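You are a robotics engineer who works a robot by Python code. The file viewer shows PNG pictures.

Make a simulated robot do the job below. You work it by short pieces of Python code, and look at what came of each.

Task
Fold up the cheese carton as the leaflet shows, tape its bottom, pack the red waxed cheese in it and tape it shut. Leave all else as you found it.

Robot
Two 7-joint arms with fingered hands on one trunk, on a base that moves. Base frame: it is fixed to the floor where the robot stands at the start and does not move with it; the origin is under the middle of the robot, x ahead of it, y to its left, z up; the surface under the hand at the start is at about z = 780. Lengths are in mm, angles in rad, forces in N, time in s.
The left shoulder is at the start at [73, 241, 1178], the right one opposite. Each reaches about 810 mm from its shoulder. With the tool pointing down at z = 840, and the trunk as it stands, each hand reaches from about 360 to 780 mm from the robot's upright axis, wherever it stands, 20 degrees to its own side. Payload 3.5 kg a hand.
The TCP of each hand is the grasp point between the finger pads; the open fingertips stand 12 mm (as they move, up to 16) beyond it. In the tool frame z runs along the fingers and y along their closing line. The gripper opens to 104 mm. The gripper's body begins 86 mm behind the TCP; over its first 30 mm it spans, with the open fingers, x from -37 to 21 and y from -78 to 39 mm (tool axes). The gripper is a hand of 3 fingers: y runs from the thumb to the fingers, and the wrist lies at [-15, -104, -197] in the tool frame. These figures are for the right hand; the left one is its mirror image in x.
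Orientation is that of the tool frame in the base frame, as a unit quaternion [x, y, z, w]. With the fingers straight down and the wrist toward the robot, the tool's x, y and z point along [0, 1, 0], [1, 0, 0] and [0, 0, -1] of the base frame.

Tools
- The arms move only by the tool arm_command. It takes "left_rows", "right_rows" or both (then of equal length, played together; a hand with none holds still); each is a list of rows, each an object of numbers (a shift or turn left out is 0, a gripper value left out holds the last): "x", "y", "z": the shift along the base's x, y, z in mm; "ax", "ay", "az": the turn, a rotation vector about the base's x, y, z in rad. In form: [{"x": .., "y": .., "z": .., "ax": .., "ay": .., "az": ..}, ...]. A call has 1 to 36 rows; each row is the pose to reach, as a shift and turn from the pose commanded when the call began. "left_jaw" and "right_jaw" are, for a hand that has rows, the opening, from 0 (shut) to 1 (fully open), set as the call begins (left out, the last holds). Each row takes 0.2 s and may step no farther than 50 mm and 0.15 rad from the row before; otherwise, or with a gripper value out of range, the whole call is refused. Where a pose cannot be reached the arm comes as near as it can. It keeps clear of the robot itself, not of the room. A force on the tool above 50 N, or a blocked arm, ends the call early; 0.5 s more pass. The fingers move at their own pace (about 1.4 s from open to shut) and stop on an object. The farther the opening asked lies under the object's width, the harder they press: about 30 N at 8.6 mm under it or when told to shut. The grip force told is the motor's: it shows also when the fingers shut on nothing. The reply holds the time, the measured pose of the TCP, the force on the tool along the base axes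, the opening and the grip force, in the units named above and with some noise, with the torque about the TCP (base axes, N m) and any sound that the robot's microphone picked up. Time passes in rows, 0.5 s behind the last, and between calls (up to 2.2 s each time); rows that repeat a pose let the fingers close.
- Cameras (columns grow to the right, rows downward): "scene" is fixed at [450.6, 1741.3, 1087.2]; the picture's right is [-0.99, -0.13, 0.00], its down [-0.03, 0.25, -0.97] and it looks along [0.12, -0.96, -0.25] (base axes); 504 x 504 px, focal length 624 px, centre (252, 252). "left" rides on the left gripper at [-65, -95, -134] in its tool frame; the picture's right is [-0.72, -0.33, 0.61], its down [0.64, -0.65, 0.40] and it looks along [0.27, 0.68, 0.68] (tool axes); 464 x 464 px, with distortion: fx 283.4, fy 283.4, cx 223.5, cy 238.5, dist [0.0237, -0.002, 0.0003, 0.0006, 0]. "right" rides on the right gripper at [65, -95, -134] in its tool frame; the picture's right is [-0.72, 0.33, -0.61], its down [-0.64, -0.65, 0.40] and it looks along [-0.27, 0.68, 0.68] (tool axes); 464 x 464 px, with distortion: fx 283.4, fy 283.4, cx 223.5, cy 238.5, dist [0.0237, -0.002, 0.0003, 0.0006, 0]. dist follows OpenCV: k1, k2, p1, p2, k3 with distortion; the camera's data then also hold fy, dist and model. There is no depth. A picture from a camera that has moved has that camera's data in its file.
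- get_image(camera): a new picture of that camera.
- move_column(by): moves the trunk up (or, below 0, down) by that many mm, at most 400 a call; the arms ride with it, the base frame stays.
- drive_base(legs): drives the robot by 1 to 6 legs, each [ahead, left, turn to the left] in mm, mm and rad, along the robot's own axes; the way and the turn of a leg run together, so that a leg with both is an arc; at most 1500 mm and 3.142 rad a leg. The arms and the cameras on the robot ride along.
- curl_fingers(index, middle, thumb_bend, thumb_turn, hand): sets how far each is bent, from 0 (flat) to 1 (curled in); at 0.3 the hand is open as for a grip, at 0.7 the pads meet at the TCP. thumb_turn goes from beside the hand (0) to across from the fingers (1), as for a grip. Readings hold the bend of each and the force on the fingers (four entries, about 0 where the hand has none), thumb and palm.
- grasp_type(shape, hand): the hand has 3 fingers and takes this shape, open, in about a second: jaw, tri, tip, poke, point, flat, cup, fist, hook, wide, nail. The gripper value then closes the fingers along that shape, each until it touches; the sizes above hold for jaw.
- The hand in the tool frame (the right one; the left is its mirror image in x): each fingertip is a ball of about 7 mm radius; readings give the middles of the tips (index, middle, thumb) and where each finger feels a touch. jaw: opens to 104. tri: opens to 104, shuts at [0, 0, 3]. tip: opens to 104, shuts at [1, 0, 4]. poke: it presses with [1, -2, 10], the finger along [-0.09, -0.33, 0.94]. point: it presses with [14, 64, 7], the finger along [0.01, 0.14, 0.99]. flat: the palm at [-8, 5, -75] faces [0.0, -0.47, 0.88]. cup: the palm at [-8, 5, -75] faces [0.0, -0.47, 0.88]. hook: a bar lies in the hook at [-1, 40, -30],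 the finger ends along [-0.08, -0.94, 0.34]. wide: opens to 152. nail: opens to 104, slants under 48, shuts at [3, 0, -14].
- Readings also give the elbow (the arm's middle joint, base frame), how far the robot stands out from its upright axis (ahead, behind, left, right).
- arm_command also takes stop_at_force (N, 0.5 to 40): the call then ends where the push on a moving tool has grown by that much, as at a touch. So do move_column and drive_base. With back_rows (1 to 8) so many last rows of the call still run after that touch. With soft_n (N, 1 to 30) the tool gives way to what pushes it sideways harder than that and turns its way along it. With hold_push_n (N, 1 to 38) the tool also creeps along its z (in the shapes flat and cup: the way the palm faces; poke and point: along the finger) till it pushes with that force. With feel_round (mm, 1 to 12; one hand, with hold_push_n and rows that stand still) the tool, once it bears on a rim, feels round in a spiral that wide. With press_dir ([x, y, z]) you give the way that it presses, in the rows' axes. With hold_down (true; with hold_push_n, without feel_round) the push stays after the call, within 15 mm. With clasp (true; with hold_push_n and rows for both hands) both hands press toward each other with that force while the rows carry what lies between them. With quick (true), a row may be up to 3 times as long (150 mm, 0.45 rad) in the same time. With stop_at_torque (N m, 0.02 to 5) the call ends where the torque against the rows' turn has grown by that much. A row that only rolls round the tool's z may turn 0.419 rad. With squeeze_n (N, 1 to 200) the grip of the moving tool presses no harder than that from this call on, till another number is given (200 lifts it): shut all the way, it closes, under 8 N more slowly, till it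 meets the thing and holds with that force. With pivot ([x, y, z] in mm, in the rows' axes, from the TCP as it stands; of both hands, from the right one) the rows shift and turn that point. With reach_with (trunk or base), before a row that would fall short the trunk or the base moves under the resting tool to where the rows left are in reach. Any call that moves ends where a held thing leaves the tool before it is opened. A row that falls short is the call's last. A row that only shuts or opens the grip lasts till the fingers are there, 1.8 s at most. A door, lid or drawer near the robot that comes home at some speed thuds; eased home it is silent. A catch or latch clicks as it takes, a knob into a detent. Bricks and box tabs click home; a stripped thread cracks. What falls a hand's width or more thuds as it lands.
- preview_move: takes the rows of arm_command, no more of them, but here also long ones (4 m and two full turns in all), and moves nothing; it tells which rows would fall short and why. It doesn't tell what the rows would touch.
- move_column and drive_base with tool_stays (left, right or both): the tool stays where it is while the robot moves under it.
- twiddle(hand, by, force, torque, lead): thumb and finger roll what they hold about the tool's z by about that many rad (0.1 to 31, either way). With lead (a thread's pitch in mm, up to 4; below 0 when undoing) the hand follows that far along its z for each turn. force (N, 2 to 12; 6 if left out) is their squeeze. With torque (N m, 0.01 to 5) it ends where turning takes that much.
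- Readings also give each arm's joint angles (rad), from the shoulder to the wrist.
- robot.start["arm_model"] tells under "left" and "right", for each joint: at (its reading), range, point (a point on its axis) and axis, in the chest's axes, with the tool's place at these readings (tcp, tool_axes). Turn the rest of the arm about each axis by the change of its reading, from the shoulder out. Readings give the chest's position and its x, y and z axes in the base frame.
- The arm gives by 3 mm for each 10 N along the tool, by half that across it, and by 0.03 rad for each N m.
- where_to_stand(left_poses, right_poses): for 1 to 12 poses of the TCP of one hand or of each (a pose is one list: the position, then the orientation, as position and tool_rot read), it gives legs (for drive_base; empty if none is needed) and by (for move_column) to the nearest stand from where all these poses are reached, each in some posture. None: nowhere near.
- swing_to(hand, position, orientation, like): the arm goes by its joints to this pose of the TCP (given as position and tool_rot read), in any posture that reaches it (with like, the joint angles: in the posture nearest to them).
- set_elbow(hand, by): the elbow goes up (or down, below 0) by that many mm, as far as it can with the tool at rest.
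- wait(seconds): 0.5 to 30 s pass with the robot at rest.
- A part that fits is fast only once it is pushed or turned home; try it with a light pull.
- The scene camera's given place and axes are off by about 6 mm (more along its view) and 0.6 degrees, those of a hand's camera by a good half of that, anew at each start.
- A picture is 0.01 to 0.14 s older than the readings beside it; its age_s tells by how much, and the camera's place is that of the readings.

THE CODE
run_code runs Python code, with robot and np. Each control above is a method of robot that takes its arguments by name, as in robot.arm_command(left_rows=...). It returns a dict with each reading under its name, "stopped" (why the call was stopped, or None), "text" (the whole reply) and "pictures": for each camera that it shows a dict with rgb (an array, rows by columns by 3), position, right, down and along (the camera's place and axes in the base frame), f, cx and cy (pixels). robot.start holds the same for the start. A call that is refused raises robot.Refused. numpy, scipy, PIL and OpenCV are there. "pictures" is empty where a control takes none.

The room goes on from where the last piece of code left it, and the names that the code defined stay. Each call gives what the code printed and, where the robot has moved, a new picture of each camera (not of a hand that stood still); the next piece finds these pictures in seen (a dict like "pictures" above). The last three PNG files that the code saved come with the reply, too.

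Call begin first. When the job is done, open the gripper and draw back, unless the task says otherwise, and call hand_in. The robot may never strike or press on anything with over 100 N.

Request:
begin()

```text
The code runs in /workdir/runs/start0.
clock: 0.0
left_position: [208.3, 567.2, 930.4]
left_tool_rot: [0.707, 0.707, 0.0, 0.0]
left_force: [0.1, -0.2, -0.2]
left_moment: [-0.01, -0.01, 0.01]
left_gripper_width: 103.5
left_gripper_force: 0.1
left_shape: jaw
left_bend: [0.3, 0.3, 0.3, 0.97]
left_finger forces: [0.0, 0.1, 0.0, 0.0, 0.0, 0.1]
left_fingertips: [[-6.0, 58.3, 3.3], [9.9, 58.6, 3.8], [0.5, -59.2, 2.0]]
left_joint angles: [-0.606, 0.562, 1.37, 2.063, 1.391, -1.545, -0.499]
left_elbow: [-88.2, 427.6, 1000.0]
right_position: [495.9, 61.2, 957.7]
right_tool_rot: [0.707, 0.707, 0.0, 0.0]
right_force: [-0.6, -0.1, 0.0]
right_moment: [0.0, -0.03, -0.03]
right_gripper_width: 103.7
right_gripper_force: 0.2
right_shape: jaw
right_bend: [0.3, 0.3, 0.3, 0.97]
right_finger forces: [0.0, 0.0, 0.0, 0.0, 0.0, 0.0]
right_fingertips: [[5.9, 58.1, 3.2], [-11.1, 59.7, 3.9], [-0.6, -59.6, 1.3]]
right_joint angles: [1.424, 0.045, -1.34, 1.686, -2.506, 1.765, -1.714]
right_elbow: [363.4, -224.2, 1094.3]
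trunk travel left (down, up): [-275.0, 479.0]
robot x, y, heading: [1.6, 0.5, -0.003]
stands out: [572.0, 240.0, 631.0, 300.0]
chest position: [52.2, -0.6, 1181.8]
chest axes: [[0.989, 0.0, -0.1482], [0.0, 1.0, 0.0], [0.1482, 0.0, 0.989]]
at 0 s; pictures: scene, right, left
```

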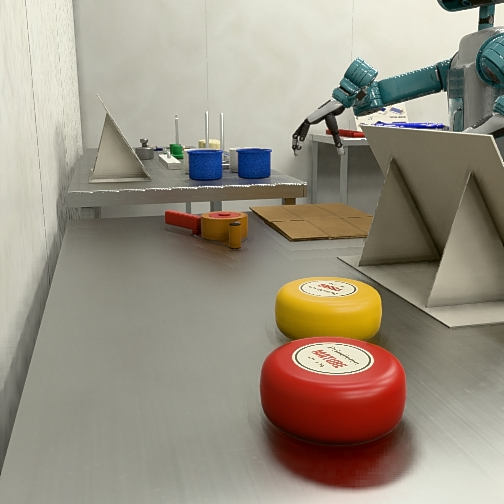

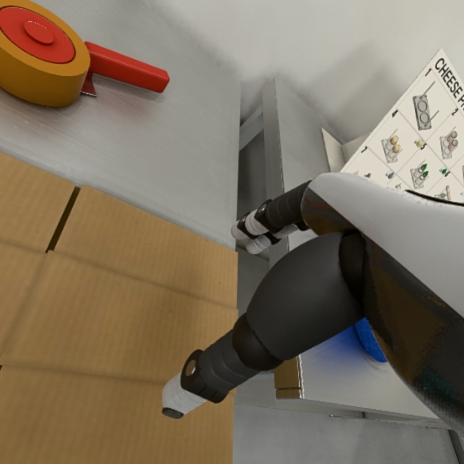

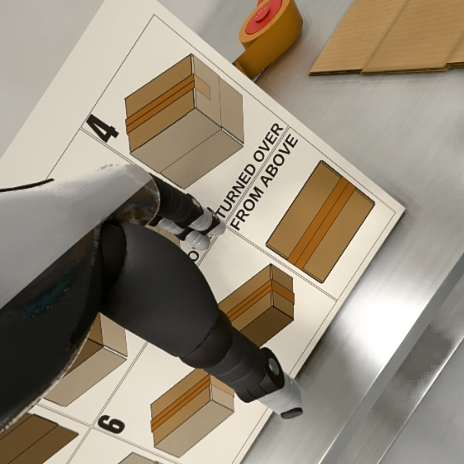

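```python
import numpy as np, cv2, json
from PIL import Image
print(robot.start.keys())
for k,v in robot.start.items():
    if k not in ('pictures','text'): print(k, v)
for c,p in robot.start['pictures'].items():
    print(c, {k:v for k,v in p.items() if k!='rgb'})
    Image.fromarray(p['rgb']).resize((p['rgb'].shape[1]*2,p['rgb'].shape[0]*2),Image.LANCZOS).save(f'start_{c}.png')
```

```text
dict_keys(['stopped', 'text', 'clock', 'left_position', 'left_tool_rot', 'left_force', 'left_moment', 'left_gripper_width', 'left_gripper_force', 'left_shape', 'left_bend', 'left_finger forces', 'left_fingertips', 'left_joint angles', 'left_elbow', 'right_position', 'right_tool_rot', 'right_force', 'right_moment', 'right_gripper_width', 'right_gripper_force', 'right_shape', 'right_bend', 'right_finger forces', 'right_fingertips', 'right_joint angles', 'right_elbow', 'trunk travel left (down, up)', 'robot x, y, heading', 'stands out', 'chest position', 'chest axes', 'pictures', 'arm_model'])
stopped None
clock 0.0
left_position [208.3, 567.2, 930.4]
left_tool_rot [0.707, 0.707, 0.0, 0.0]
left_force [0.1, -0.2, -0.2]
left_moment [-0.01, -0.01, 0.01]
left_gripper_width 103.5
left_gripper_force 0.1
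left_shape jaw
left_bend [0.3, 0.3, 0.3, 0.97]
left_finger forces [0.0, 0.1, 0.0, 0.0, 0.0, 0.1]
left_fingertips [[-6.0, 58.3, 3.3], [9.9, 58.6, 3.8], [0.5, -59.2, 2.0]]
left_joint angles [-0.606, 0.562, 1.37, 2.063, 1.391, -1.545, -0.499]
left_elbow [-88.2, 427.6, 1000.0]
right_position [495.9, 61.2, 957.7]
right_tool_rot [0.707, 0.707, 0.0, 0.0]
right_force [-0.6, -0.1, 0.0]
right_moment [0.0, -0.03, -0.03]
right_gripper_width 103.7
right_gripper_force 0.2
right_shape jaw
right_bend [0.3, 0.3, 0.3, 0.97]
right_finger forces [0.0, 0.0, 0.0, 0.0, 0.0, 0.0]
right_fingertips [[5.9, 58.1, 3.2], [-11.1, 59.7, 3.9], [-0.6, -59.6, 1.3]]
right_joint angles [1.424, 0.045, -1.34, 1.686, -2.506, 1.765, -1.714]
right_elbow [363.4, -224.2, 1094.3]
trunk travel left (down, up) [-275.0, 479.0]
robot x, y, heading [1.6, 0.5, -0.003]
stands out [572.0, 240.0, 631.0, 300.0]
chest position [52.2, -0.6, 1181.8]
chest axes [[0.989, 0.0, -0.1482], [0.0, 1.0, 0.0], [0.1482, 0.0, 0.989]]
arm_model {'left': {'at': [-0.60511, 0.56235, 1.36956, 2.06333, 1.3919, -1.54374, -0.49864], 'range': [[-1.15192, 2.96706], [-0.40143, 2.56563], [-2.56563, 2.56563], [0.03491, 2.51327], [-2.86234, 2.86234], [-2.00713, 2.00713], [-3.00197, 3.00197]], 'point': [[20.0, 173.5, 0.0], [20.0, 240.5, 0.0], [-23.5, 288.8, -62.9], [-111.9, 425.2, -200.8], [-61.3, 492.5, -160.0], [58.8, 583.0, -45.0], [98.0, 583.0, -83.5]], 'axis': [[0.0, -1.0, 0.0], [0.8224, 0.0, -0.5689], [0.4813, -0.5332, 0.6957], [0.7452, -0.1691, -0.6451], [-0.6344, -0.4782, -0.6074], [0.3351, -0.8782, 0.3414], [-0.7135, 0.0001, 0.7007]], 'slides': [False, False, False, False, False, False, False], 'tcp': [191.3, 567.9, -224.6], 'tool_axes': [[0.0, 1.0, -0.0001], [0.989, 0.0, 0.1482], [0.1482, -0.0001, -0.989]]}, 'right': {'at': [1.42454, 0.04468, -1.34006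, 1.68669, -2.50699, 1.76453, -1.71479], 'range': [[-1.15192, 2.96706], [-0.40143, 2.56563], [-2.56563, 2.56563], [0.03491, 2.51327], [-2.86234, 2.86234], [-2.00713, 2.00713], [-3.00197, 3.00197]], 'point': [[20.0, -173.5, 0.0], [20.0, -240.5, 0.0], [109.4, -244.6, -13.2], [320.3, -226.1, -37.6], [345.3, -137.6, -20.0], [338.0, 46.3, 24.5], [377.3, 46.3, -14.0]], 'axis': [[0.0, -1.0, 0.0], [-0.1457, 0.0, -0.9893], [0.9883, -0.0447, -0.1456], [0.1318, -0.2285, 0.9646], [-0.0385, 0.9712, 0.2353], [-0.6933, 0.1437, -0.7062], [0.7135, -0.0002, -0.7006]], 'slides': [False, False, False, False, False, False, False], 'tcp': [470.6, 61.3, -155.1], 'tool_axes': [[0.0003, 1.0, 0.0], [0.989, -0.0003, 0.1482], [0.1482, 0.0, -0.989]]}}
scene {'position': array([ 450.6, 1741.3, 1087.2]), 'right': array([-0.9919, -0.1273,  0.    ]), 'down': array([-0.0316,  0.2466, -0.9686]), 'along': array([ 0.1233, -0.9607, -0.2486]), 'f': 624.3, 'cx': 252.0, 'cy': 252.0, 'age_s': 0.021}
right {'position': array([ 400.4,  126.2, 1091.7]), 'right': array([ 0.3259, -0.7194,  0.6133]), 'down': array([-0.6535, -0.6402, -0.4037]), 'along': array([ 0.6831, -0.2692, -0.6789]), 'f': 283.4, 'cx': 223.5, 'cy': 238.5, 'fy': 283.4, 'dist': array([ 0.0237, -0.002 ,  0.0003,  0.0006,  0.    ]), 'model': 'radial', 'age_s': 0.024}
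left {'position': array([ 115. ,  502.9, 1064.9]), 'right': array([-0.3264, -0.7189, -0.6136]), 'down': array([-0.6528,  0.641 , -0.4037]), 'along': array([ 0.6836,  0.2688, -0.6785]), 'f': 283.4, 'cx': 223.5, 'cy': 238.5, 'fy': 283.4, 'dist': array([ 0.0237, -0.002 ,  0.0003,  0.0006,  0.    ]), 'model': 'radial', 'age_s': 0.042}
at 0 s; pictures: start_scene.png, start_right.png, start_left.png
```

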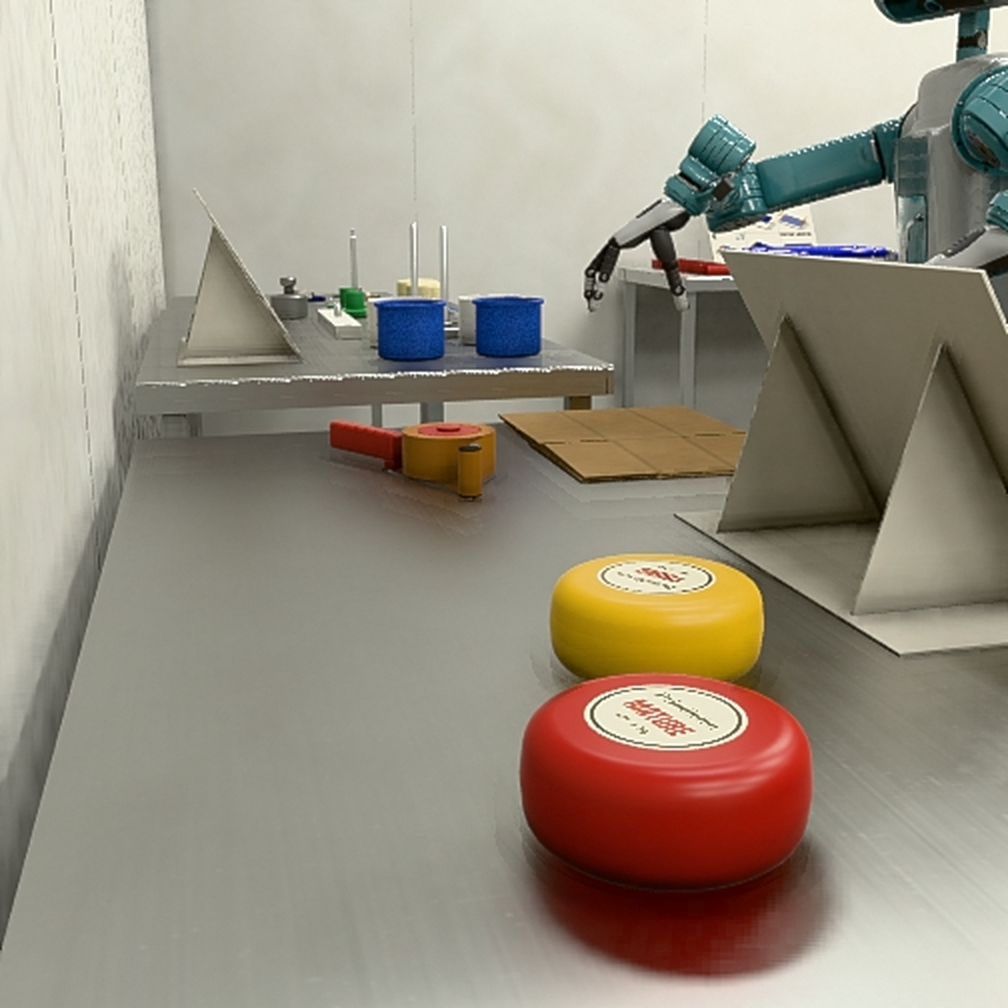

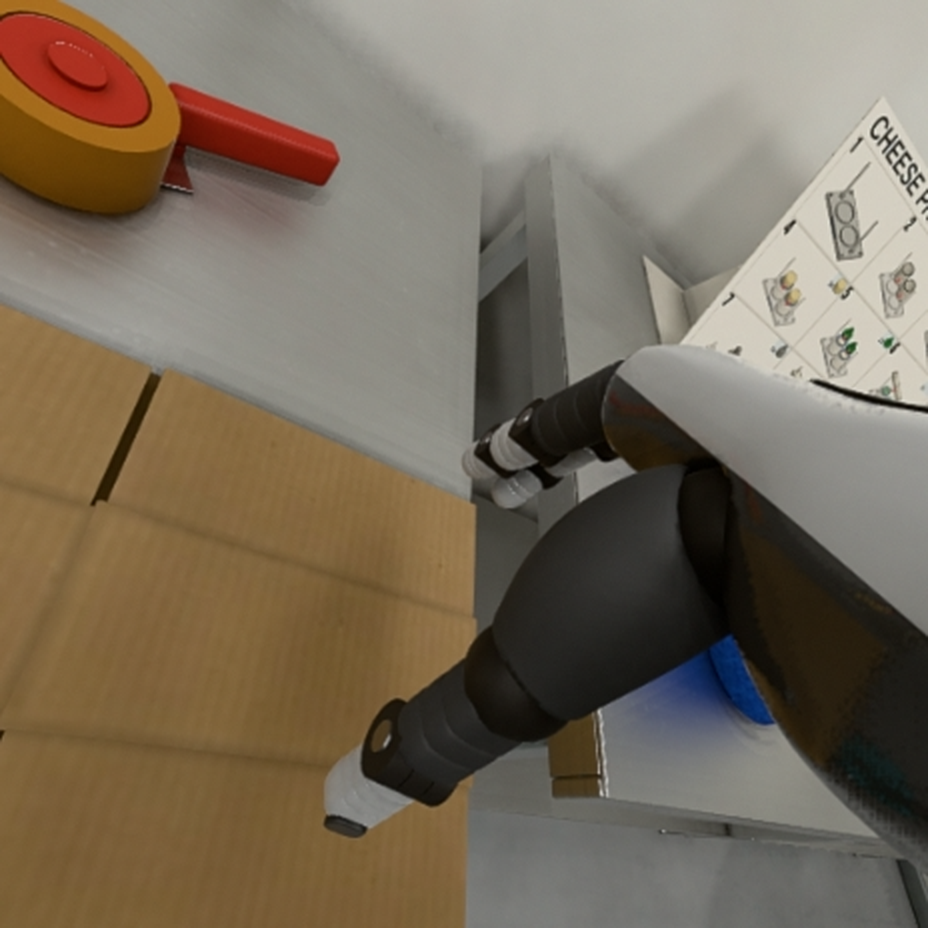

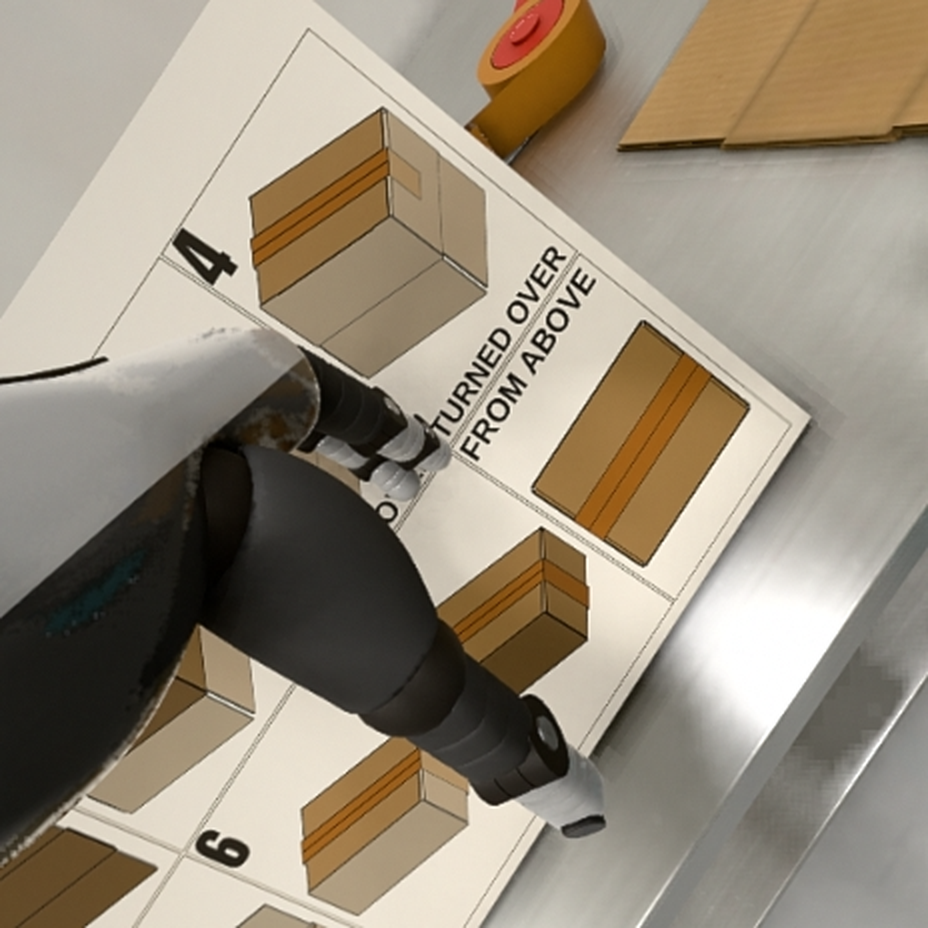

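```python
from scipy.spatial.transform import Rotation as Rot, Slerp
import pickle, os
np.set_printoptions(precision=2, suppress=True, linewidth=160)
A=lambda *a: np.array(a[0] if len(a)==1 else a,dtype=float)
def unit(v): v=np.array(v,float); return v/np.linalg.norm(v)
S={'last':robot.start}
def upd(r):
    if 'left_position' in r or 'right_position' in r:
        d=dict(S['last']); d.update(r); S['last']=d
    return r
def pose(h):
    r=S['last']; return A(r[h+'_position']), Rot.from_quat(r[h+'_tool_rot']).as_matrix()
def Kd(p):
    K=np.array([[p['f'],0,p['cx']],[0,p.get('fy',p['f']),p['cy']],[0,0,1.]]); d=np.array(p.get('dist',np.zeros(5)),float); return K,d
def Rc(p): return np.array([p['right'],p['down'],p['along']],float).T
def ray(p,u,v):
    K,d=Kd(p); x=cv2.undistortPoints(np.array([[[u,v]]],float),K,d)[0,0]
    return A(p['position']), unit(Rc(p)@A(x[0],x[1],1))
def onz(p,u,v,z=780):
    o,d=ray(p,u,v); return o+d*(z-o[2])/d[2]
def onplane(p,u,v,p0,n):
    o,d=ray(p,u,v); return o+d*np.dot(A(p0)-o,n)/np.dot(d,n)
def proj(p,P):
    P=np.atleast_2d(np.array(P,float)); K,d=Kd(p); X=(P-A(p['position']))@Rc(p)
    z=np.where(X[:,2]>1,X[:,2],np.nan)
    x=X[:,0]/z; y=X[:,1]/z; r2=x*x+y*y; k=1+d[0]*r2+d[1]*r2*r2
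    xd=x*k+2*d[2]*x*y+d[3]*(r2+2*x*x); yd=y*k+d[2]*(r2+2*y*y)+2*d[3]*x*y
    o=np.stack([K[0,0]*xd+K[0,2],K[1,1]*yd+K[1,2]],1); o[r2>3]=np.nan
    return o
def tri(*obs):
    M=np.zeros((3,3)); b=np.zeros(3); R=[]
    for p,u,v in obs:
        o,d=ray(p,u,v); Q=np.eye(3)-np.outer(d,d); M+=Q; b+=Q@o; R.append((o,Q))
    X=np.linalg.solve(M,b); return X, [round(float(np.linalg.norm(Q@(X-o))),1) for o,Q in R]
def ortho(p,o,ex,ey,w,h,s=2,name=None,grid=None):
    # picture of the plane: col along ex, row along ey from origin o ; s px/mm
    cc,rr=np.meshgrid(np.arange(int(w*s))/s,np.arange(int(h*s))/s)
    P=A(o)+cc[...,None]*A(ex)+rr[...,None]*A(ey)
    uv=np.nan_to_num(proj(p,P.reshape(-1,3)),nan=-100).reshape(cc.shape+(2,)).astype(np.float32)
    im=cv2.remap(p['rgb'],uv[...,0],uv[...,1],cv2.INTER_CUBIC)
    if name: Image.fromarray(im).save(name)
    return im
def top(p,x0,x1,y0,y1,z=780,s=2,name=None,g=50):
    # top view: up = +x, left = +y
    im=ortho(p,[x1,y1,z],[0,-1,0],[-1,0,0],y1-y0,x1-x0,s).copy()
    if g:
        ov=im.copy()
        for x in range(int(np.ceil(x0/g)*g),int(x1)+1,g):
            r=int((x1-x)*s); cv2.line(ov,(0,r),(im.shape[1],r),(0,255,255),1); cv2.putText(im,str(x),(2,r-2),0,0.4,(255,0,255),1);cv2.putText(ov,str(x),(2,r-2),0,0.4,(255,0,255),1)
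        for y in range(int(np.ceil(y0/g)*g),int(y1)+1,g):
            c=int((y1-y)*s); cv2.line(ov,(c,0),(c,im.shape[0]),(0,255,255),1); cv2.putText(im,str(y),(c+2,12),0,0.4,(255,0,255),1);cv2.putText(ov,str(y),(c+2,12),0,0.4,(255,0,255),1)
        im=cv2.addWeighted(im,0.7,ov,0.3,0)
    if name: Image.fromarray(im).save(name)
    return im
def zoom(p,name,box=None,s=2,g=None,pts=None,lines=None):
    im=p['rgb']; 
    if box is None: box=(0,0,im.shape[1],im.shape[0])
    x0,y0,x1,y1=box
    im=cv2.resize(im[y0:y1,x0:x1],None,fx=s,fy=s,interpolation=cv2.INTER_CUBIC)
    f=lambda u,v:(int(round((u-x0+.5)*s-.5)),int(round((v-y0+.5)*s-.5)))
    if g:
        for u in range(int(np.ceil(x0/g)*g),x1,g):
            c=f(u,0)[0]; cv2.line(im,(c,0),(c,8),(255,0,255),1); cv2.putText(im,str(u),(c+2,18),0,0.4,(255,0,255),1)
            for v in range(int(np.ceil(y0/g)*g),y1,g): cv2.circle(im,f(u,v),1,(0,255,255),-1)
        for v in range(int(np.ceil(y0/g)*g),y1,g):
            r=f(0,v)[1]; cv2.line(im,(0,r),(8,r),(255,0,255),1); cv2.putText(im,str(v),(10,r+4),0,0.4,(255,0,255),1)
    if pts is not None:
        for q in proj(p,pts):
            if np.isfinite(q).all(): cv2.circle(im,f(*q),3,(0,255,0),1)
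    if lines is not None:
        for a,b in lines:
            q=proj(p,np.linspace(A(a),A(b),12))
            for i in range(11):
                if np.isfinite(q[i:i+2]).all(): cv2.line(im,f(*q[i]),f(*q[i+1]),(0,255,0),1,cv2.LINE_AA)
    if name: Image.fromarray(im).save(name)
    return im
P0=robot.start['pictures']
sc=P0['scene']; l=P0['left']; r=P0['right']
print('carton', onz(l,309,74), onz(sc,289,241), onz(r,238,252), onz(sc,249,207),onz(sc,343,203))
print('leaflet', onz(l,405,207), onz(sc,337,257), onz(sc,450,327))
print('cheese', onz(sc,333,400,800), onz(sc,328,315,800))
print('table', onz(sc,68,220), onz(sc,0,475), onz(l,464,255),onz(l,320,464), onz(r,240,85),onz(r,233,464))
top(sc,100,900,-100,1400,s=0.7,name='a.png',g=100)
top(r,250,900,-200,450,s=1.4,name='b.png')
top(l,100,900,0,800,s=1.2,name='c.png')
```

```text
carton [550.14 360.6  780.  ] [536.94 450.86 780.  ] [712.98 -31.1  780.  ] [674.57  61.05 780.  ] [417.13 -36.31 780.  ]
leaflet [267.81 431.2  780.  ] [436.22 571.66 780.  ] [286.39 923.6  780.  ]
cheese [ 442.86 1189.53  800.  ] [450.07 952.44 800.  ]
table [1094.89  296.31  780.  ] [ 715.34 1317.    780.  ] [202.81 433.78 780.  ] [130.16 628.74 780.  ] [1170.87  150.97  780.  ] [ 458.31 -127.77  780.  ]
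at 0 s; pictures: a.png, b.png, c.png
```

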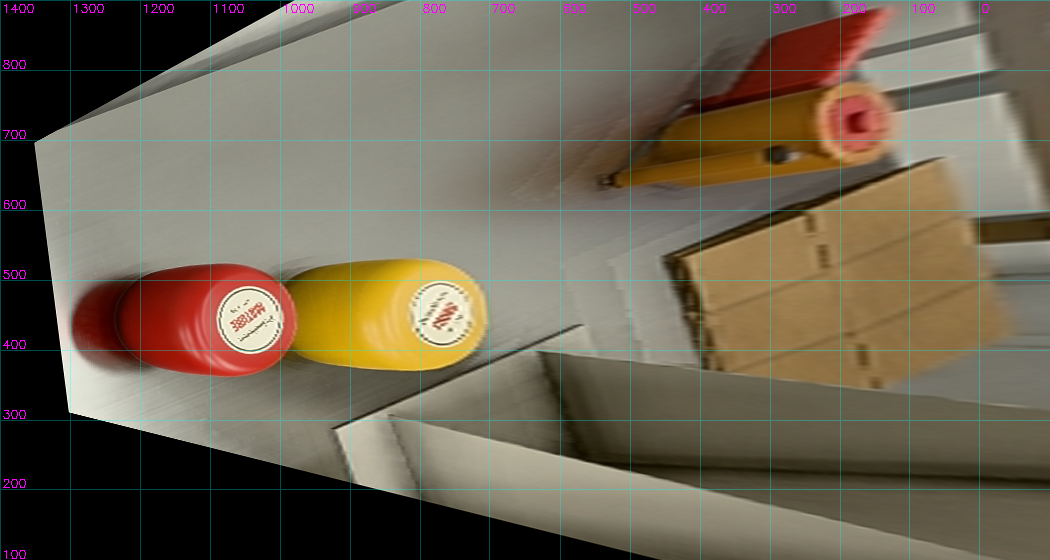

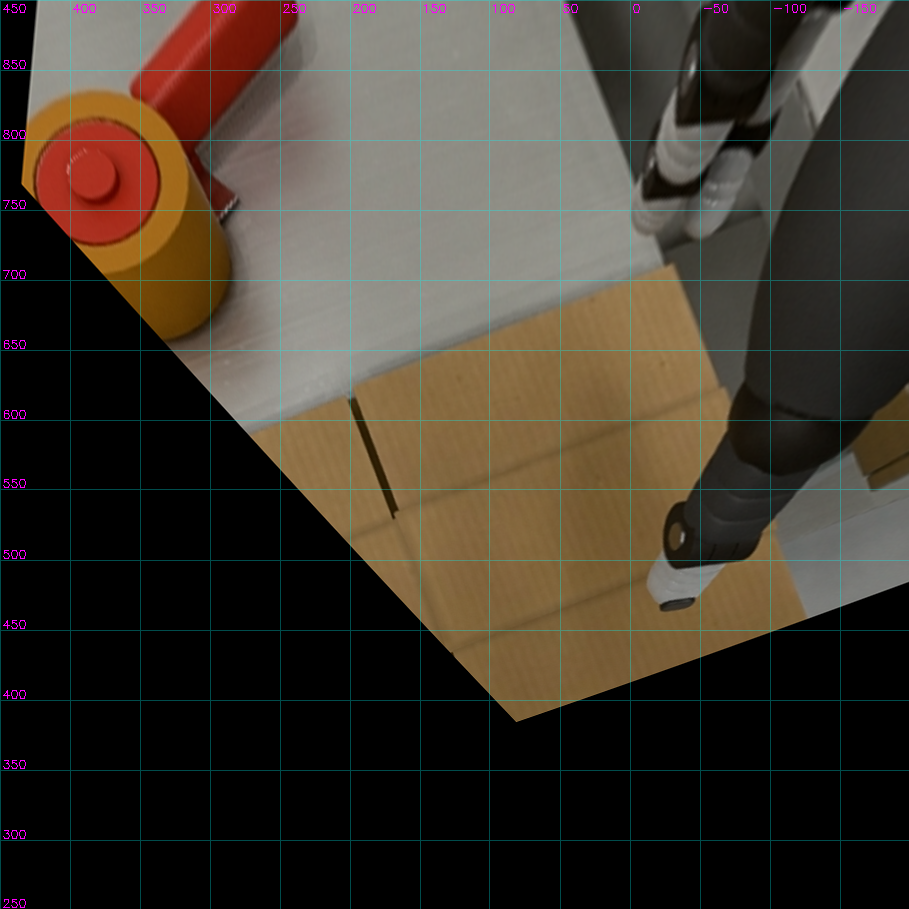

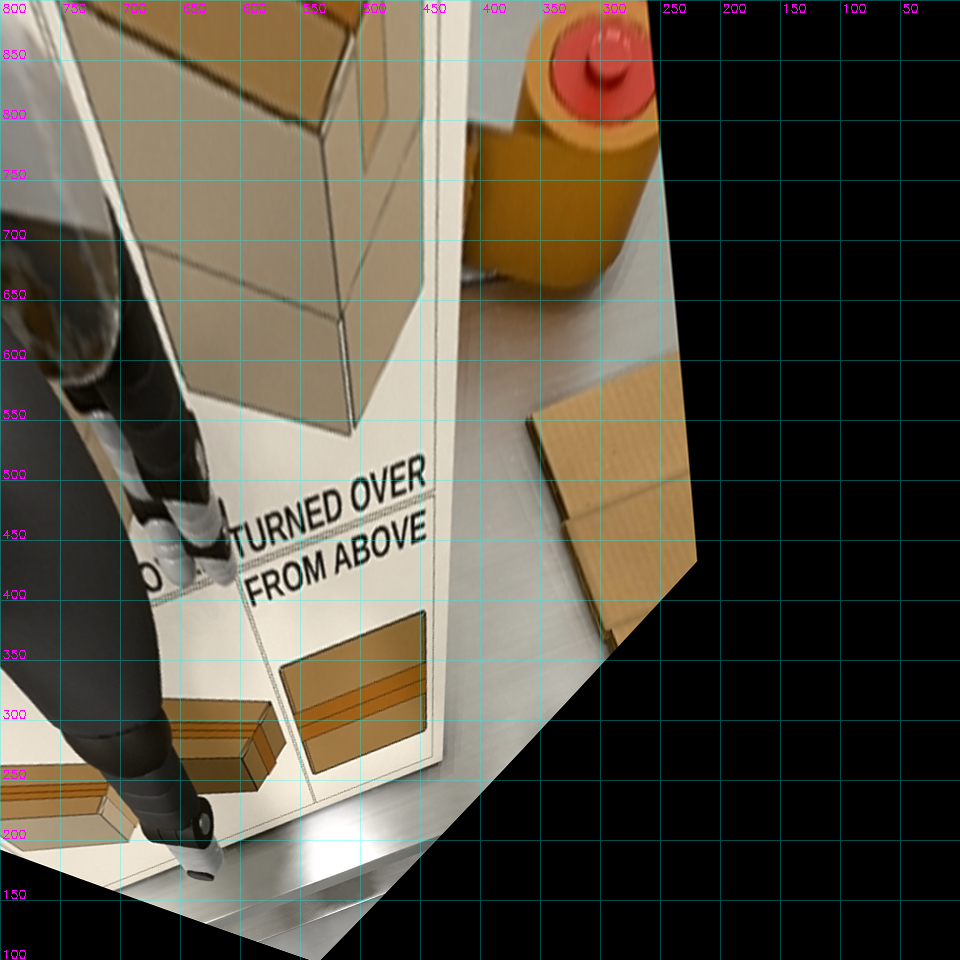

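```python
CAM={'left':(A(-65,-95,-134),np.array([[-0.72,-0.33,0.61],[0.64,-0.65,0.40],[0.27,0.68,0.68]]).T),
     'right':(A(65,-95,-134),np.array([[-0.72,0.33,-0.61],[-0.64,-0.65,0.40],[-0.27,0.68,0.68]]).T)}
for h in CAM:
    p,R=pose(h); Rt=R.T@Rc(P0[h]); U,_,V=np.linalg.svd(Rt); CAM[h]=(CAM[h][0],U@V); print(h,R.T@(P0[h]['position']-p),'\n',U@V)
RD=np.array([[0,1,0],[1,0,0],[0,0,-1.]])
def rv(v): return Rot.from_rotvec(A(v)).as_matrix()
def Rz(a): return rv([0,0,a])
def frame(z,y):
    z=unit(z); y=A(y)-np.dot(y,z)*z; y=unit(y); return np.array([np.cross(y,z),y,z]).T
def look(h,C,T,up=(0,0,1),roll=0):
    al=unit(A(T)-A(C)); dn=-A(up); dn=unit(dn-np.dot(dn,al)*al); rt=np.cross(dn,al)
    Rcw=np.array([rt,dn,al]).T@Rz(roll); R=Rcw@CAM[h][1].T
    return A(C)-R@CAM[h][0], R
def interp(p0,R0,wps,step=30,astep=0.11):
    out=[]; p,R=p0,R0
    for q,Q in wps:
        q=A(q); Q=R if Q is None else Q
        w=Rot.from_matrix(Q@R.T).as_rotvec()
        n=max(1,int(np.ceil(max(np.linalg.norm(q-p)/step,np.linalg.norm(w)/astep)-1e-6)))
        for i in range(1,n+1): out.append((p+(q-p)*i/n, rv(w*i/n)@R))
        p,R=q,Q
    return out
def torows(p0,R0,ps):
    rows=[]
    for q,Q in ps:
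        d=q-p0; w=Rot.from_matrix(Q@R0.T).as_rotvec()
        rows.append(dict(x=float(d[0]),y=float(d[1]),z=float(d[2]),ax=float(w[0]),ay=float(w[1]),az=float(w[2])))
    return rows
def prev(h,*wps):
    p0,R0=pose(h)
    r=robot.preview_move(**{h+'_rows':torows(p0,R0,[(A(q),R0 if Q is None else Q) for q,Q in wps])})
    return r
p,R=pose('left')
r=prev('left',(p+A(-100,-30,20),R)); print(r.keys()); print(r['text'])
for roll in (0.5,0.9,1.3):
    q,Q=look('left',[-20,520,1080],[258,630,900],roll=roll); print(roll,q,Q[:,2],Q[:,1]); print(prev('left',(q,Q))['text'])
```

```text
left [ -64.3  -93.3 -134.5] 
 [[-0.72  0.64  0.27]
 [-0.33 -0.65  0.68]
 [ 0.61  0.4   0.68]]
right [  65.   -95.5 -134. ] 
 [[-0.72 -0.64 -0.27]
 [ 0.33 -0.65  0.68]
 [-0.61  0.4   0.68]]
dict_keys(['stopped', 'text', 'every row is in reach', 'left fingertips at the last pose, as now bent (base frame)', 'pictures'])
every row is in reach
left fingertips at the last pose, as now bent (base frame): [[167.0, 532.0, 948.0], [168.0, 549.0, 947.0], [50.0, 538.0, 949.0]]
0.5 [ 98.35 579.99 963.37] [ 0.36 -0.23 -0.91] [0.9  0.33 0.27]
every row is in reach
left fingertips at the last pose, as now bent (base frame): [[154.0, 594.0, 979.0], [151.0, 609.0, 972.0], [47.0, 561.0, 946.0]]
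0.9 [ 97.64 591.98 969.61] [ 0.21  0.01 -0.98] [0.98 0.05 0.21]
every row is in reach
left fingertips at the last pose, as now bent (base frame): [[156.0, 590.0, 979.0], [156.0, 607.0, 979.0], [41.0, 590.0, 955.0]]
1.3 [100.16 601.22 979.15] [ 0.12  0.29 -0.95] [ 0.98 -0.2   0.07]
every row is in reach
left fingertips at the last pose, as now bent (base frame): [[157.0, 586.0, 979.0], [161.0, 602.0, 983.0], [44.0, 614.0, 974.0]]
at 0 s; pictures: scene
```

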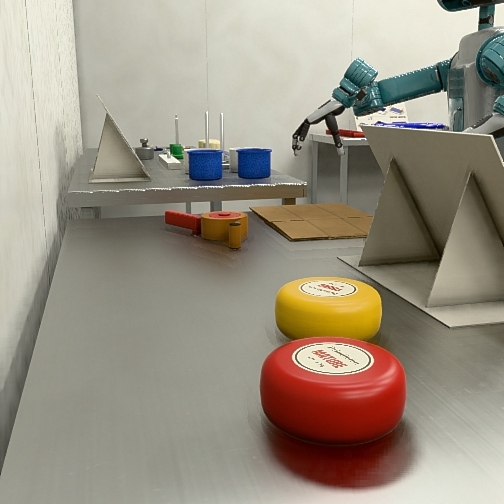

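```python
CMD={}
def show(r,hs=('left','right')):
    if r.get('stopped'): print('STOPPED:',r['stopped'])
    L=S['last']
    for h in hs:
        print(h,'p',L[h+'_position'],'F',L[h+'_force'],'M',L[h+'_moment'],'w',L[h+'_gripper_width'],'gf',L[h+'_gripper_force'],'ff',L[h+'_finger forces'])
    for k in r:
        if k not in robot.start and k!='pictures': print('  ',k,':',r[k])
def cur(h):
    return CMD[h] if h in CMD else pose(h)
def play(paths,jaw=None,quiet=False,hold=0,**kw):
    # paths: {hand: [(p,R),...]} dense absolute poses
    n=max(len(v) for v in paths.values())+hold
    paths={h:list(v)+[v[-1]]*(n-len(v)) for h,v in paths.items()}
    i=0
    while i<n:
        a=dict(kw); 
        for h,v in paths.items():
            p0,R0=cur(h); a[h+'_rows']=torows(p0,R0,v[i:i+36])
            if jaw is not None and i==0:
                j=jaw.get(h) if isinstance(jaw,dict) else jaw
                if j is not None: a[h+'_jaw']=float(j)
        r=upd(robot.arm_command(**a)); j=min(i+36,n)-1
        special=any(k in kw for k in('hold_push_n','soft_n','clasp'))
        for h,v in paths.items():
            if r['stopped'] or special: CMD.pop(h,None)
            else:
                CMD[h]=v[j]
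                p,R=pose(h); e=np.linalg.norm(p-v[j][0]); ea=np.linalg.norm(Rot.from_matrix(R@v[j][1].T).as_rotvec())
                if e>4 or ea>0.04: print(f'  note {h}: off by {p-v[j][0]} mm, {ea:.3f} rad')
                if e>15 or ea>0.15: CMD.pop(h,None)
        if r['stopped']: break
        i+=36
    if not quiet or r['stopped']: show(r,paths.keys())
    return r
def mv(h,*wps,step=30,astep=0.11,**kw):
    wps=[w if (isinstance(w,tuple) and len(w)==2) else (w,None) for w in wps]
    return play({h:interp(*cur(h),wps,step,astep)},**kw)
def rel(h,d,w=None,**kw):
    p,R=cur(h); return mv(h,(p+A(d),R if w is None else rv(w)@R),**kw)
def lookpx(h,C,T,px=(223,238),up=(0,0,1),roll=0):
    q,Q=look(h,C,T,up,roll); Rcw=Q@CAM[h][1]
    d=unit([(px[0]-223.5)/283.4,(px[1]-238.5)/283.4,1]); ax=np.cross(d,[0,0,1]); 
    if np.linalg.norm(ax)>1e-6: Rcw=Rcw@rv(unit(ax)*np.arccos(d[2]))
    R=Rcw@CAM[h][1].T; return A(C)-R@CAM[h][0],R
def snap(c):
    r=robot.get_image(camera=c); upd(r); return r['pictures'][c]
q,Q=lookpx('left',[-20,580,1060],[258,630,890],px=(290,140),roll=0.8); print(q,Q); r=prev('left',(q,Q)); print(r['text'])
r=mv('left',(q,Q)); print(r['text'])
L1=snap('left'); zoom(L1,'a.png')
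```

```text
[ 72.05 683.04 949.93] [[-0.24  0.96  0.12]
 [ 0.96  0.22  0.14]
 [ 0.11  0.15 -0.98]]
every row is in reach
left fingertips at the last pose, as now bent (base frame): [[131.0, 691.0, 955.0], [128.0, 708.0, 956.0], [16.0, 671.0, 939.0]]
left p [72.7, 685.6, 951.4] F [0.3, -0.5, 1.0] M [0.0, 0.01, -0.03] w 103.5 gf 0.0 ff [0.1, 0.1, 0.0, 0.0, 0.1, 0.0]
   left joints allow a turn about the tool's z of : [1.745, -1.92]
clock: 1.7
left_position: [72.7, 685.6, 951.4]
left_tool_rot: [0.616, 0.782, 0.095, 0.004]
left_force: [0.3, -0.5, 1.0]
left_moment: [0.0, 0.01, -0.03]
left_gripper_width: 103.5
left_gripper_force: 0.0
left_shape: jaw
left_bend: [0.3, 0.3, 0.3, 0.97]
left_finger forces: [0.1, 0.1, 0.0, 0.0, 0.1, 0.0]
left_fingertips: [[-6.0, 58.3, 3.3], [9.9, 58.6, 3.8], [0.5, -59.2, 2.0]]
left_joint angles: [-0.677, 0.476, 1.744, 1.681, 1.477, -1.517, -0.892]
left_elbow: [-120.6, 405.0, 1007.1]
right_position: [496.0, 61.2, 957.6]
right_tool_rot: [0.707, 0.707, 0.0, 0.0]
right_force: [0.0, -0.7, 0.2]
right_moment: [0.01, 0.0, -0.01]
right_gripper_width: 103.7
right_gripper_force: 0.0
right_shape: jaw
right_bend: [0.3, 0.3, 0.3, 0.97]
right_finger forces: [0.1, 0.0, 0.0, 0.0, 0.1, 0.1]
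right_fingertips: [[5.9, 58.1, 3.2], [-11.1, 59.7, 3.9], [-0.6, -59.6, 1.3]]
right_joint angles: [1.424, 0.045, -1.34, 1.688, -2.506, 1.765, -1.714]
right_elbow: [363.4, -224.2, 1094.3]
left joints allow a turn about the tool's z of: [1.745, -1.92]
trunk travel left (down, up): [-275.0, 479.0]
robot x, y, heading: [1.6, 0.5, -0.003]
stands out: [572.0, 240.0, 719.0, 300.0]
chest position: [52.2, -0.6, 1181.8]
chest axes: [[0.9889, 0.0, -0.1483], [0.0, 1.0, 0.0], [0.1483, 0.0, 0.9889]]
at 2 s; pictures: scene, left, a.png
```

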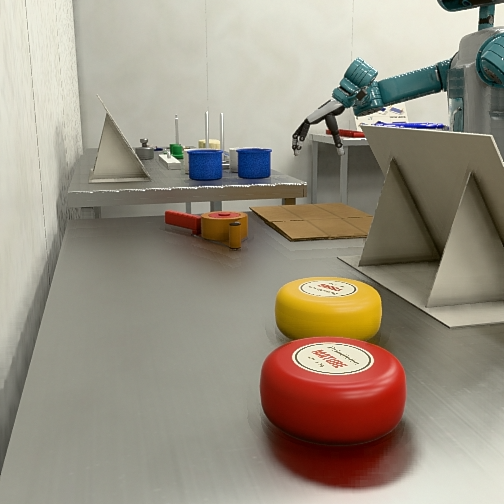

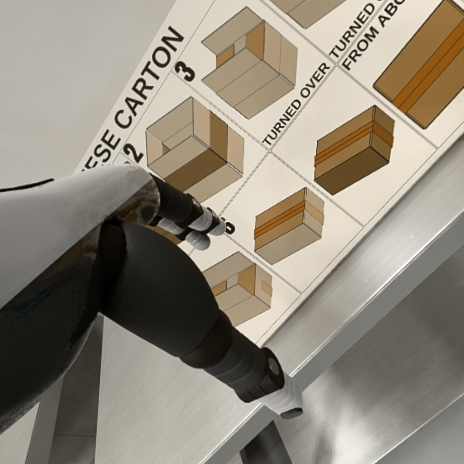

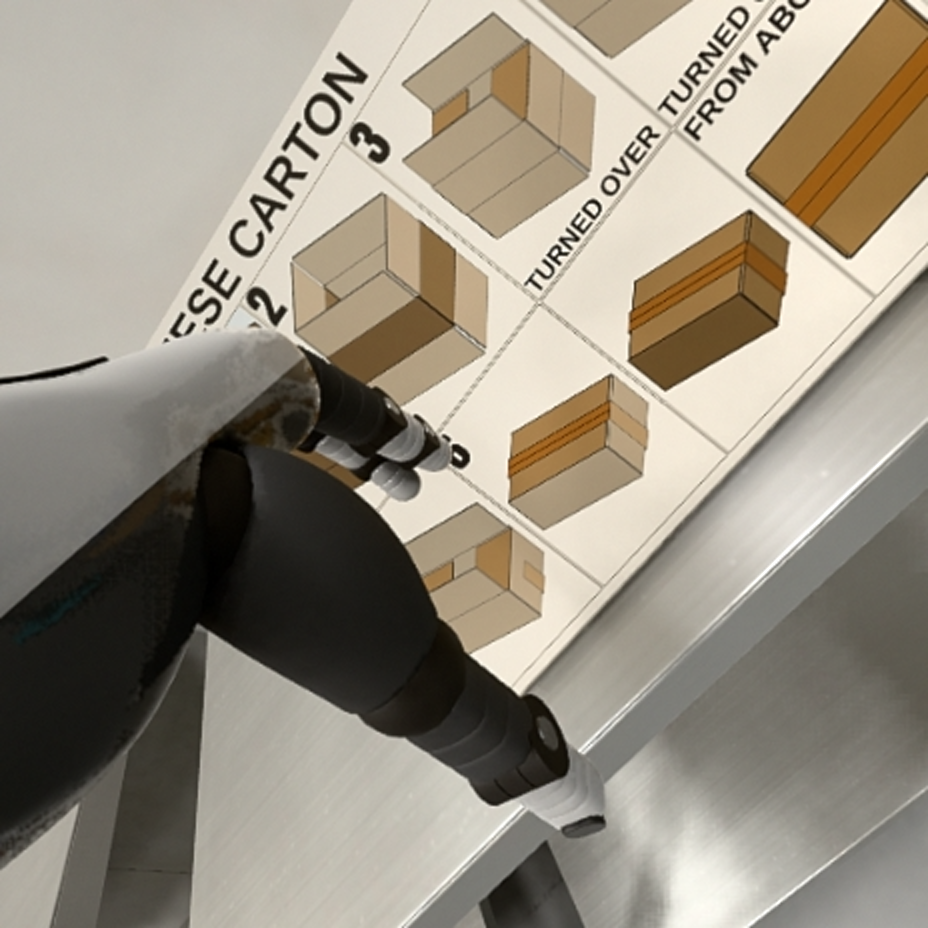

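```python
q,Q=lookpx('left',[-20,620,1060],[200,770,890],px=(290,140),roll=0.8); print(q,Q[:,2]); r=prev('left',(q,Q)); print(r['text'])
r=mv('left',(q,Q))
L2=snap('left'); zoom(L2,'a.png')
l=P0['left']
print(tri((l,338,300),(L1,437,148)), tri((l,226,226),(L1,337,66)), tri((l,93,426),(L1,269,150)))
```

```text
[ 19.54 749.98 947.09] [ 0.03  0.17 -0.99]
every row is in reach
left fingertips at the last pose, as now bent (base frame): [[70.0, 778.0, 949.0], [60.0, 793.0, 950.0], [-27.0, 713.0, 937.0]]
left p [21.7, 749.9, 946.8] F [-0.4, 0.6, 0.4] M [-0.02, 0.02, 0.02] w 103.5 gf 0.1 ff [0.0, 0.0, 0.0, 0.0, 0.0, 0.1]
   left joints allow a turn about the tool's z of : [1.745, -4.014]
(array([226.48, 535.56, 792.11]), [0.9, 0.9]) (array([288.49, 560.28, 902.23]), [0.2, 0.2]) (array([165.17, 634.23, 966.93]), [11.0, 11.0])
at 3 s; pictures: scene, left, a.png
```

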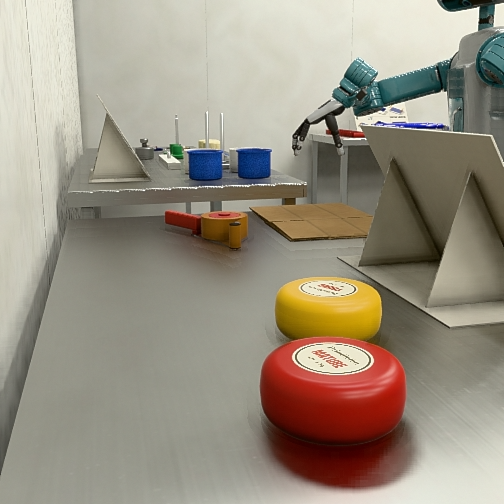

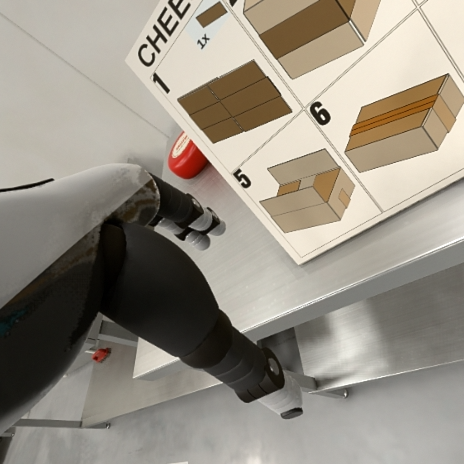

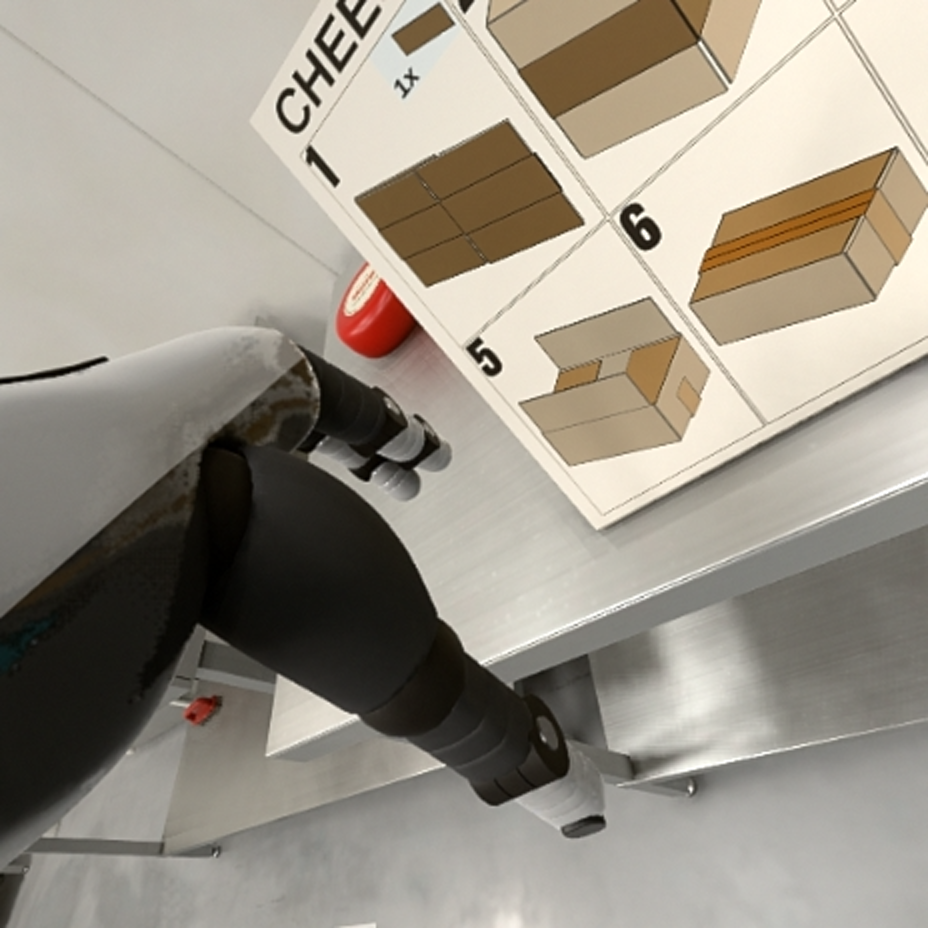

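```python
a=tri((l,338,300),(L1,437,148))[0]; b=tri((l,226,226),(L1,337,66))[0]
c,e=tri((L1,301,293),(L2,382,212)); print(c,e)
print(tri((L1,269,150),(L2,418,8)))
ex=unit(a-c); ey=a-b; ey=unit(ey-np.dot(ey,ex)*ex); print(ex,ey)
o=a-ex*350-ey*300
ims=[ortho(p,o,ex,ey,490,330,2.2) for p in (L2,L1,l)]
for i,im in enumerate(ims): Image.fromarray(im).save(f'lf{i}.png')
```

```text
[149.96 720.39 798.33] [0.9, 0.9]
(array([244.76, 651.8 , 909.13]), [0.1, 0.1])
[ 0.38 -0.92 -0.03] [-0.49 -0.17 -0.85]
at 3 s; pictures: lf0.png, lf1.png, lf2.png
```

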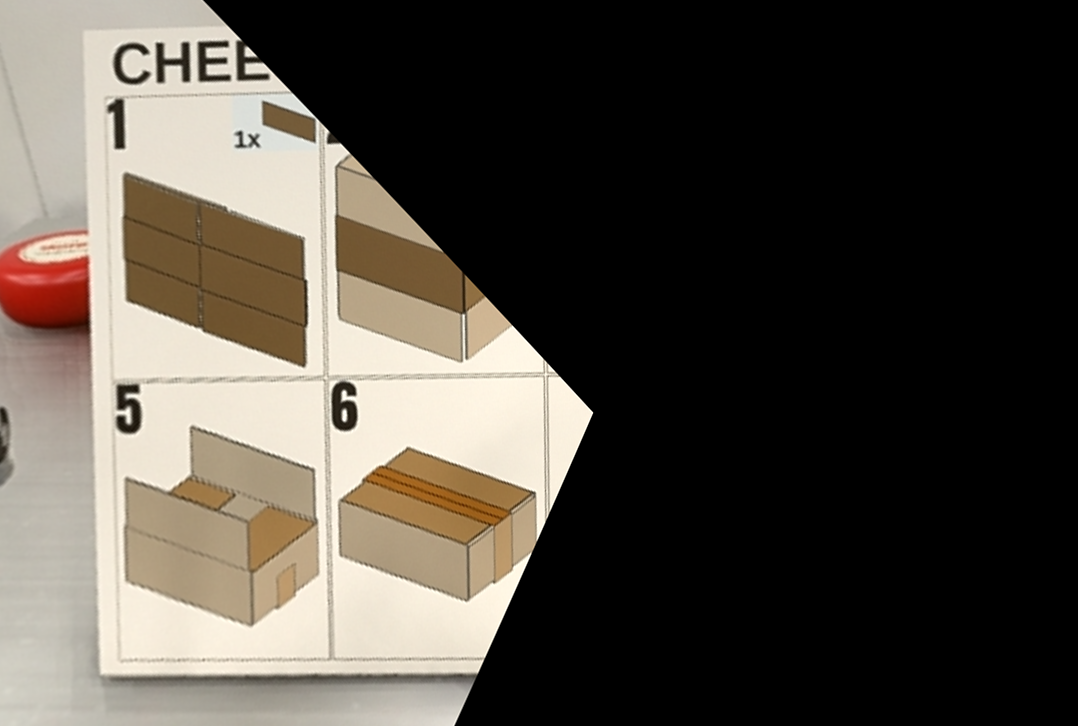

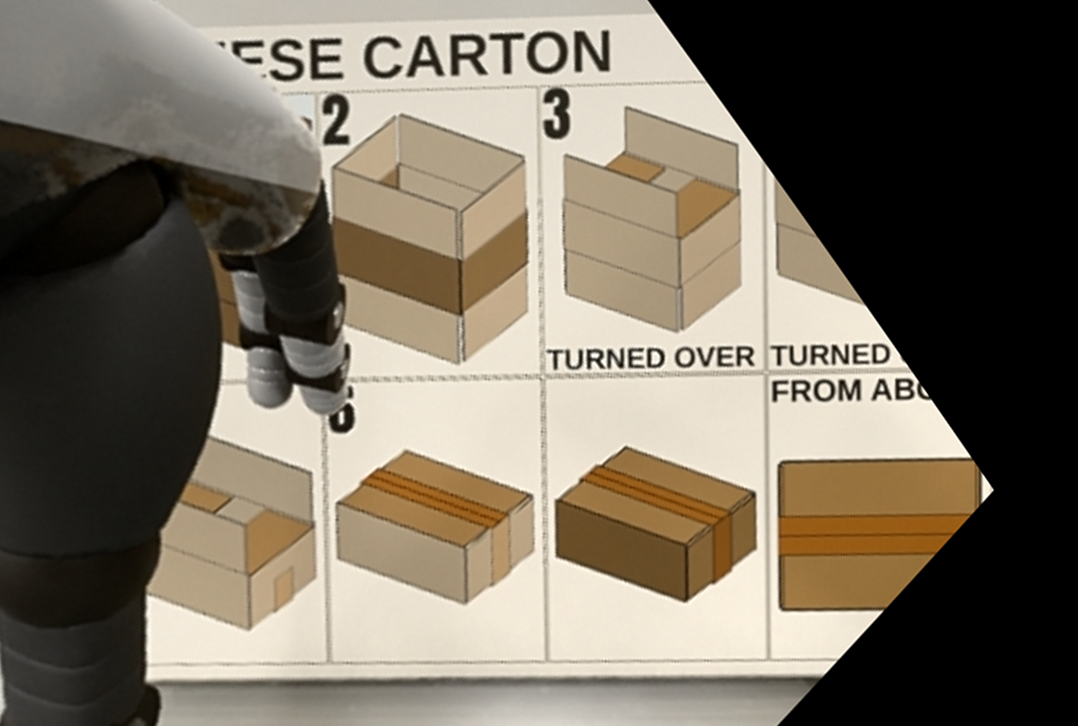

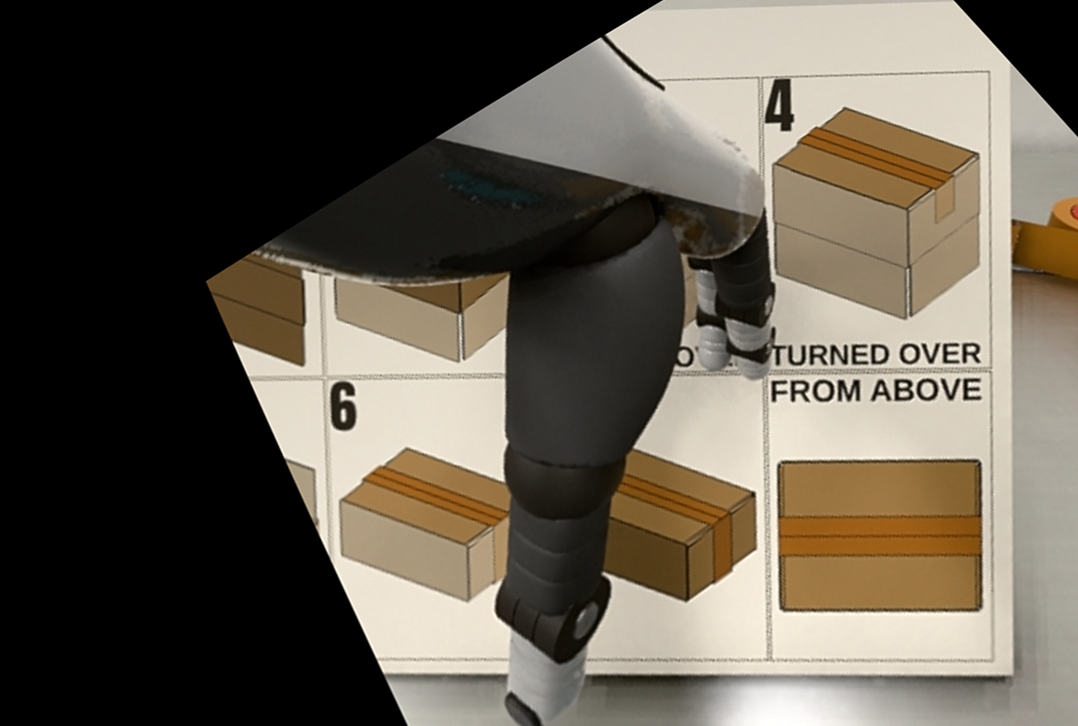

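```python
r=mv('left',(A(130,520,1000),RD),quiet=True)
for roll in (-0.8,-1.2,-0.4):
    q,Q=lookpx('right',[330,60,1250],[520,170,780],px=(150,150),roll=roll); print(roll,q,Q[:,2],Q[:,1]); r=prev('right',(q,Q)); print(r['text'])
q,Q=lookpx('right',[330,60,1250],[520,170,780],px=(150,150),roll=-0.8)
```

```text
-0.8 [ 403.18    4.91 1098.95] [-0.28 -0.3  -0.91] [ 0.81  0.43 -0.39]
every row is in reach
right fingertips at the last pose, as now bent (base frame): [[446.0, 34.0, 1073.0], [456.0, 20.0, 1074.0], [354.0, -21.0, 1120.0]]
-1.2 [ 433.71   16.08 1113.91] [-0.06 -0.5  -0.87] [ 0.65  0.64 -0.41]
every row is in reach
right fingertips at the last pose, as now bent (base frame): [[467.0, 55.0, 1086.0], [480.0, 45.0, 1090.0], [395.0, -23.0, 1136.0]]
-0.4 [ 369.89    7.52 1086.11] [-0.42 -0.04 -0.91] [ 0.89  0.18 -0.42]
every row is in reach
right fingertips at the last pose, as now bent (base frame): [[419.0, 24.0, 1059.0], [423.0, 7.0, 1057.0], [316.0, -3.0, 1109.0]]
at 5 s; pictures: scene, left
```

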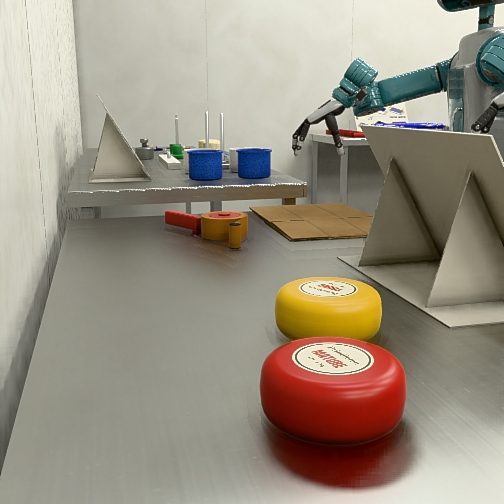

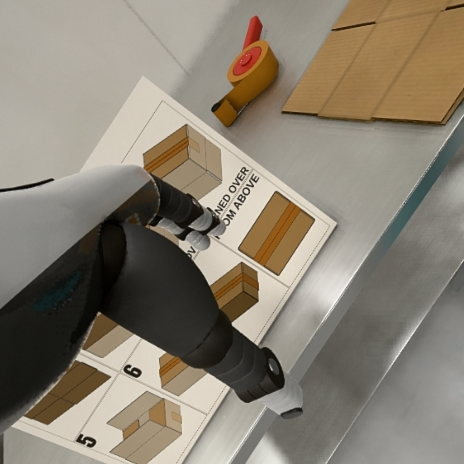

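```python
L3=seen['left']
r=mv('right',(q,Q))
R1=snap('right'); zoom(R1,'a.png',g=20); top(R1,200,1000,-250,600,s=1.2,name='b.png')
```

```text
right p [402.6, 4.2, 1097.6] F [-0.1, -0.6, -0.1] M [-0.02, -0.01, 0.01] w 103.7 gf 0.0 ff [0.0, 0.1, 0.0, 0.0, 0.0, 0.1]
   right joints allow a turn about the tool's z of : [1.571, -0.698]
at 7 s; pictures: scene, right, a.png, b.png
```

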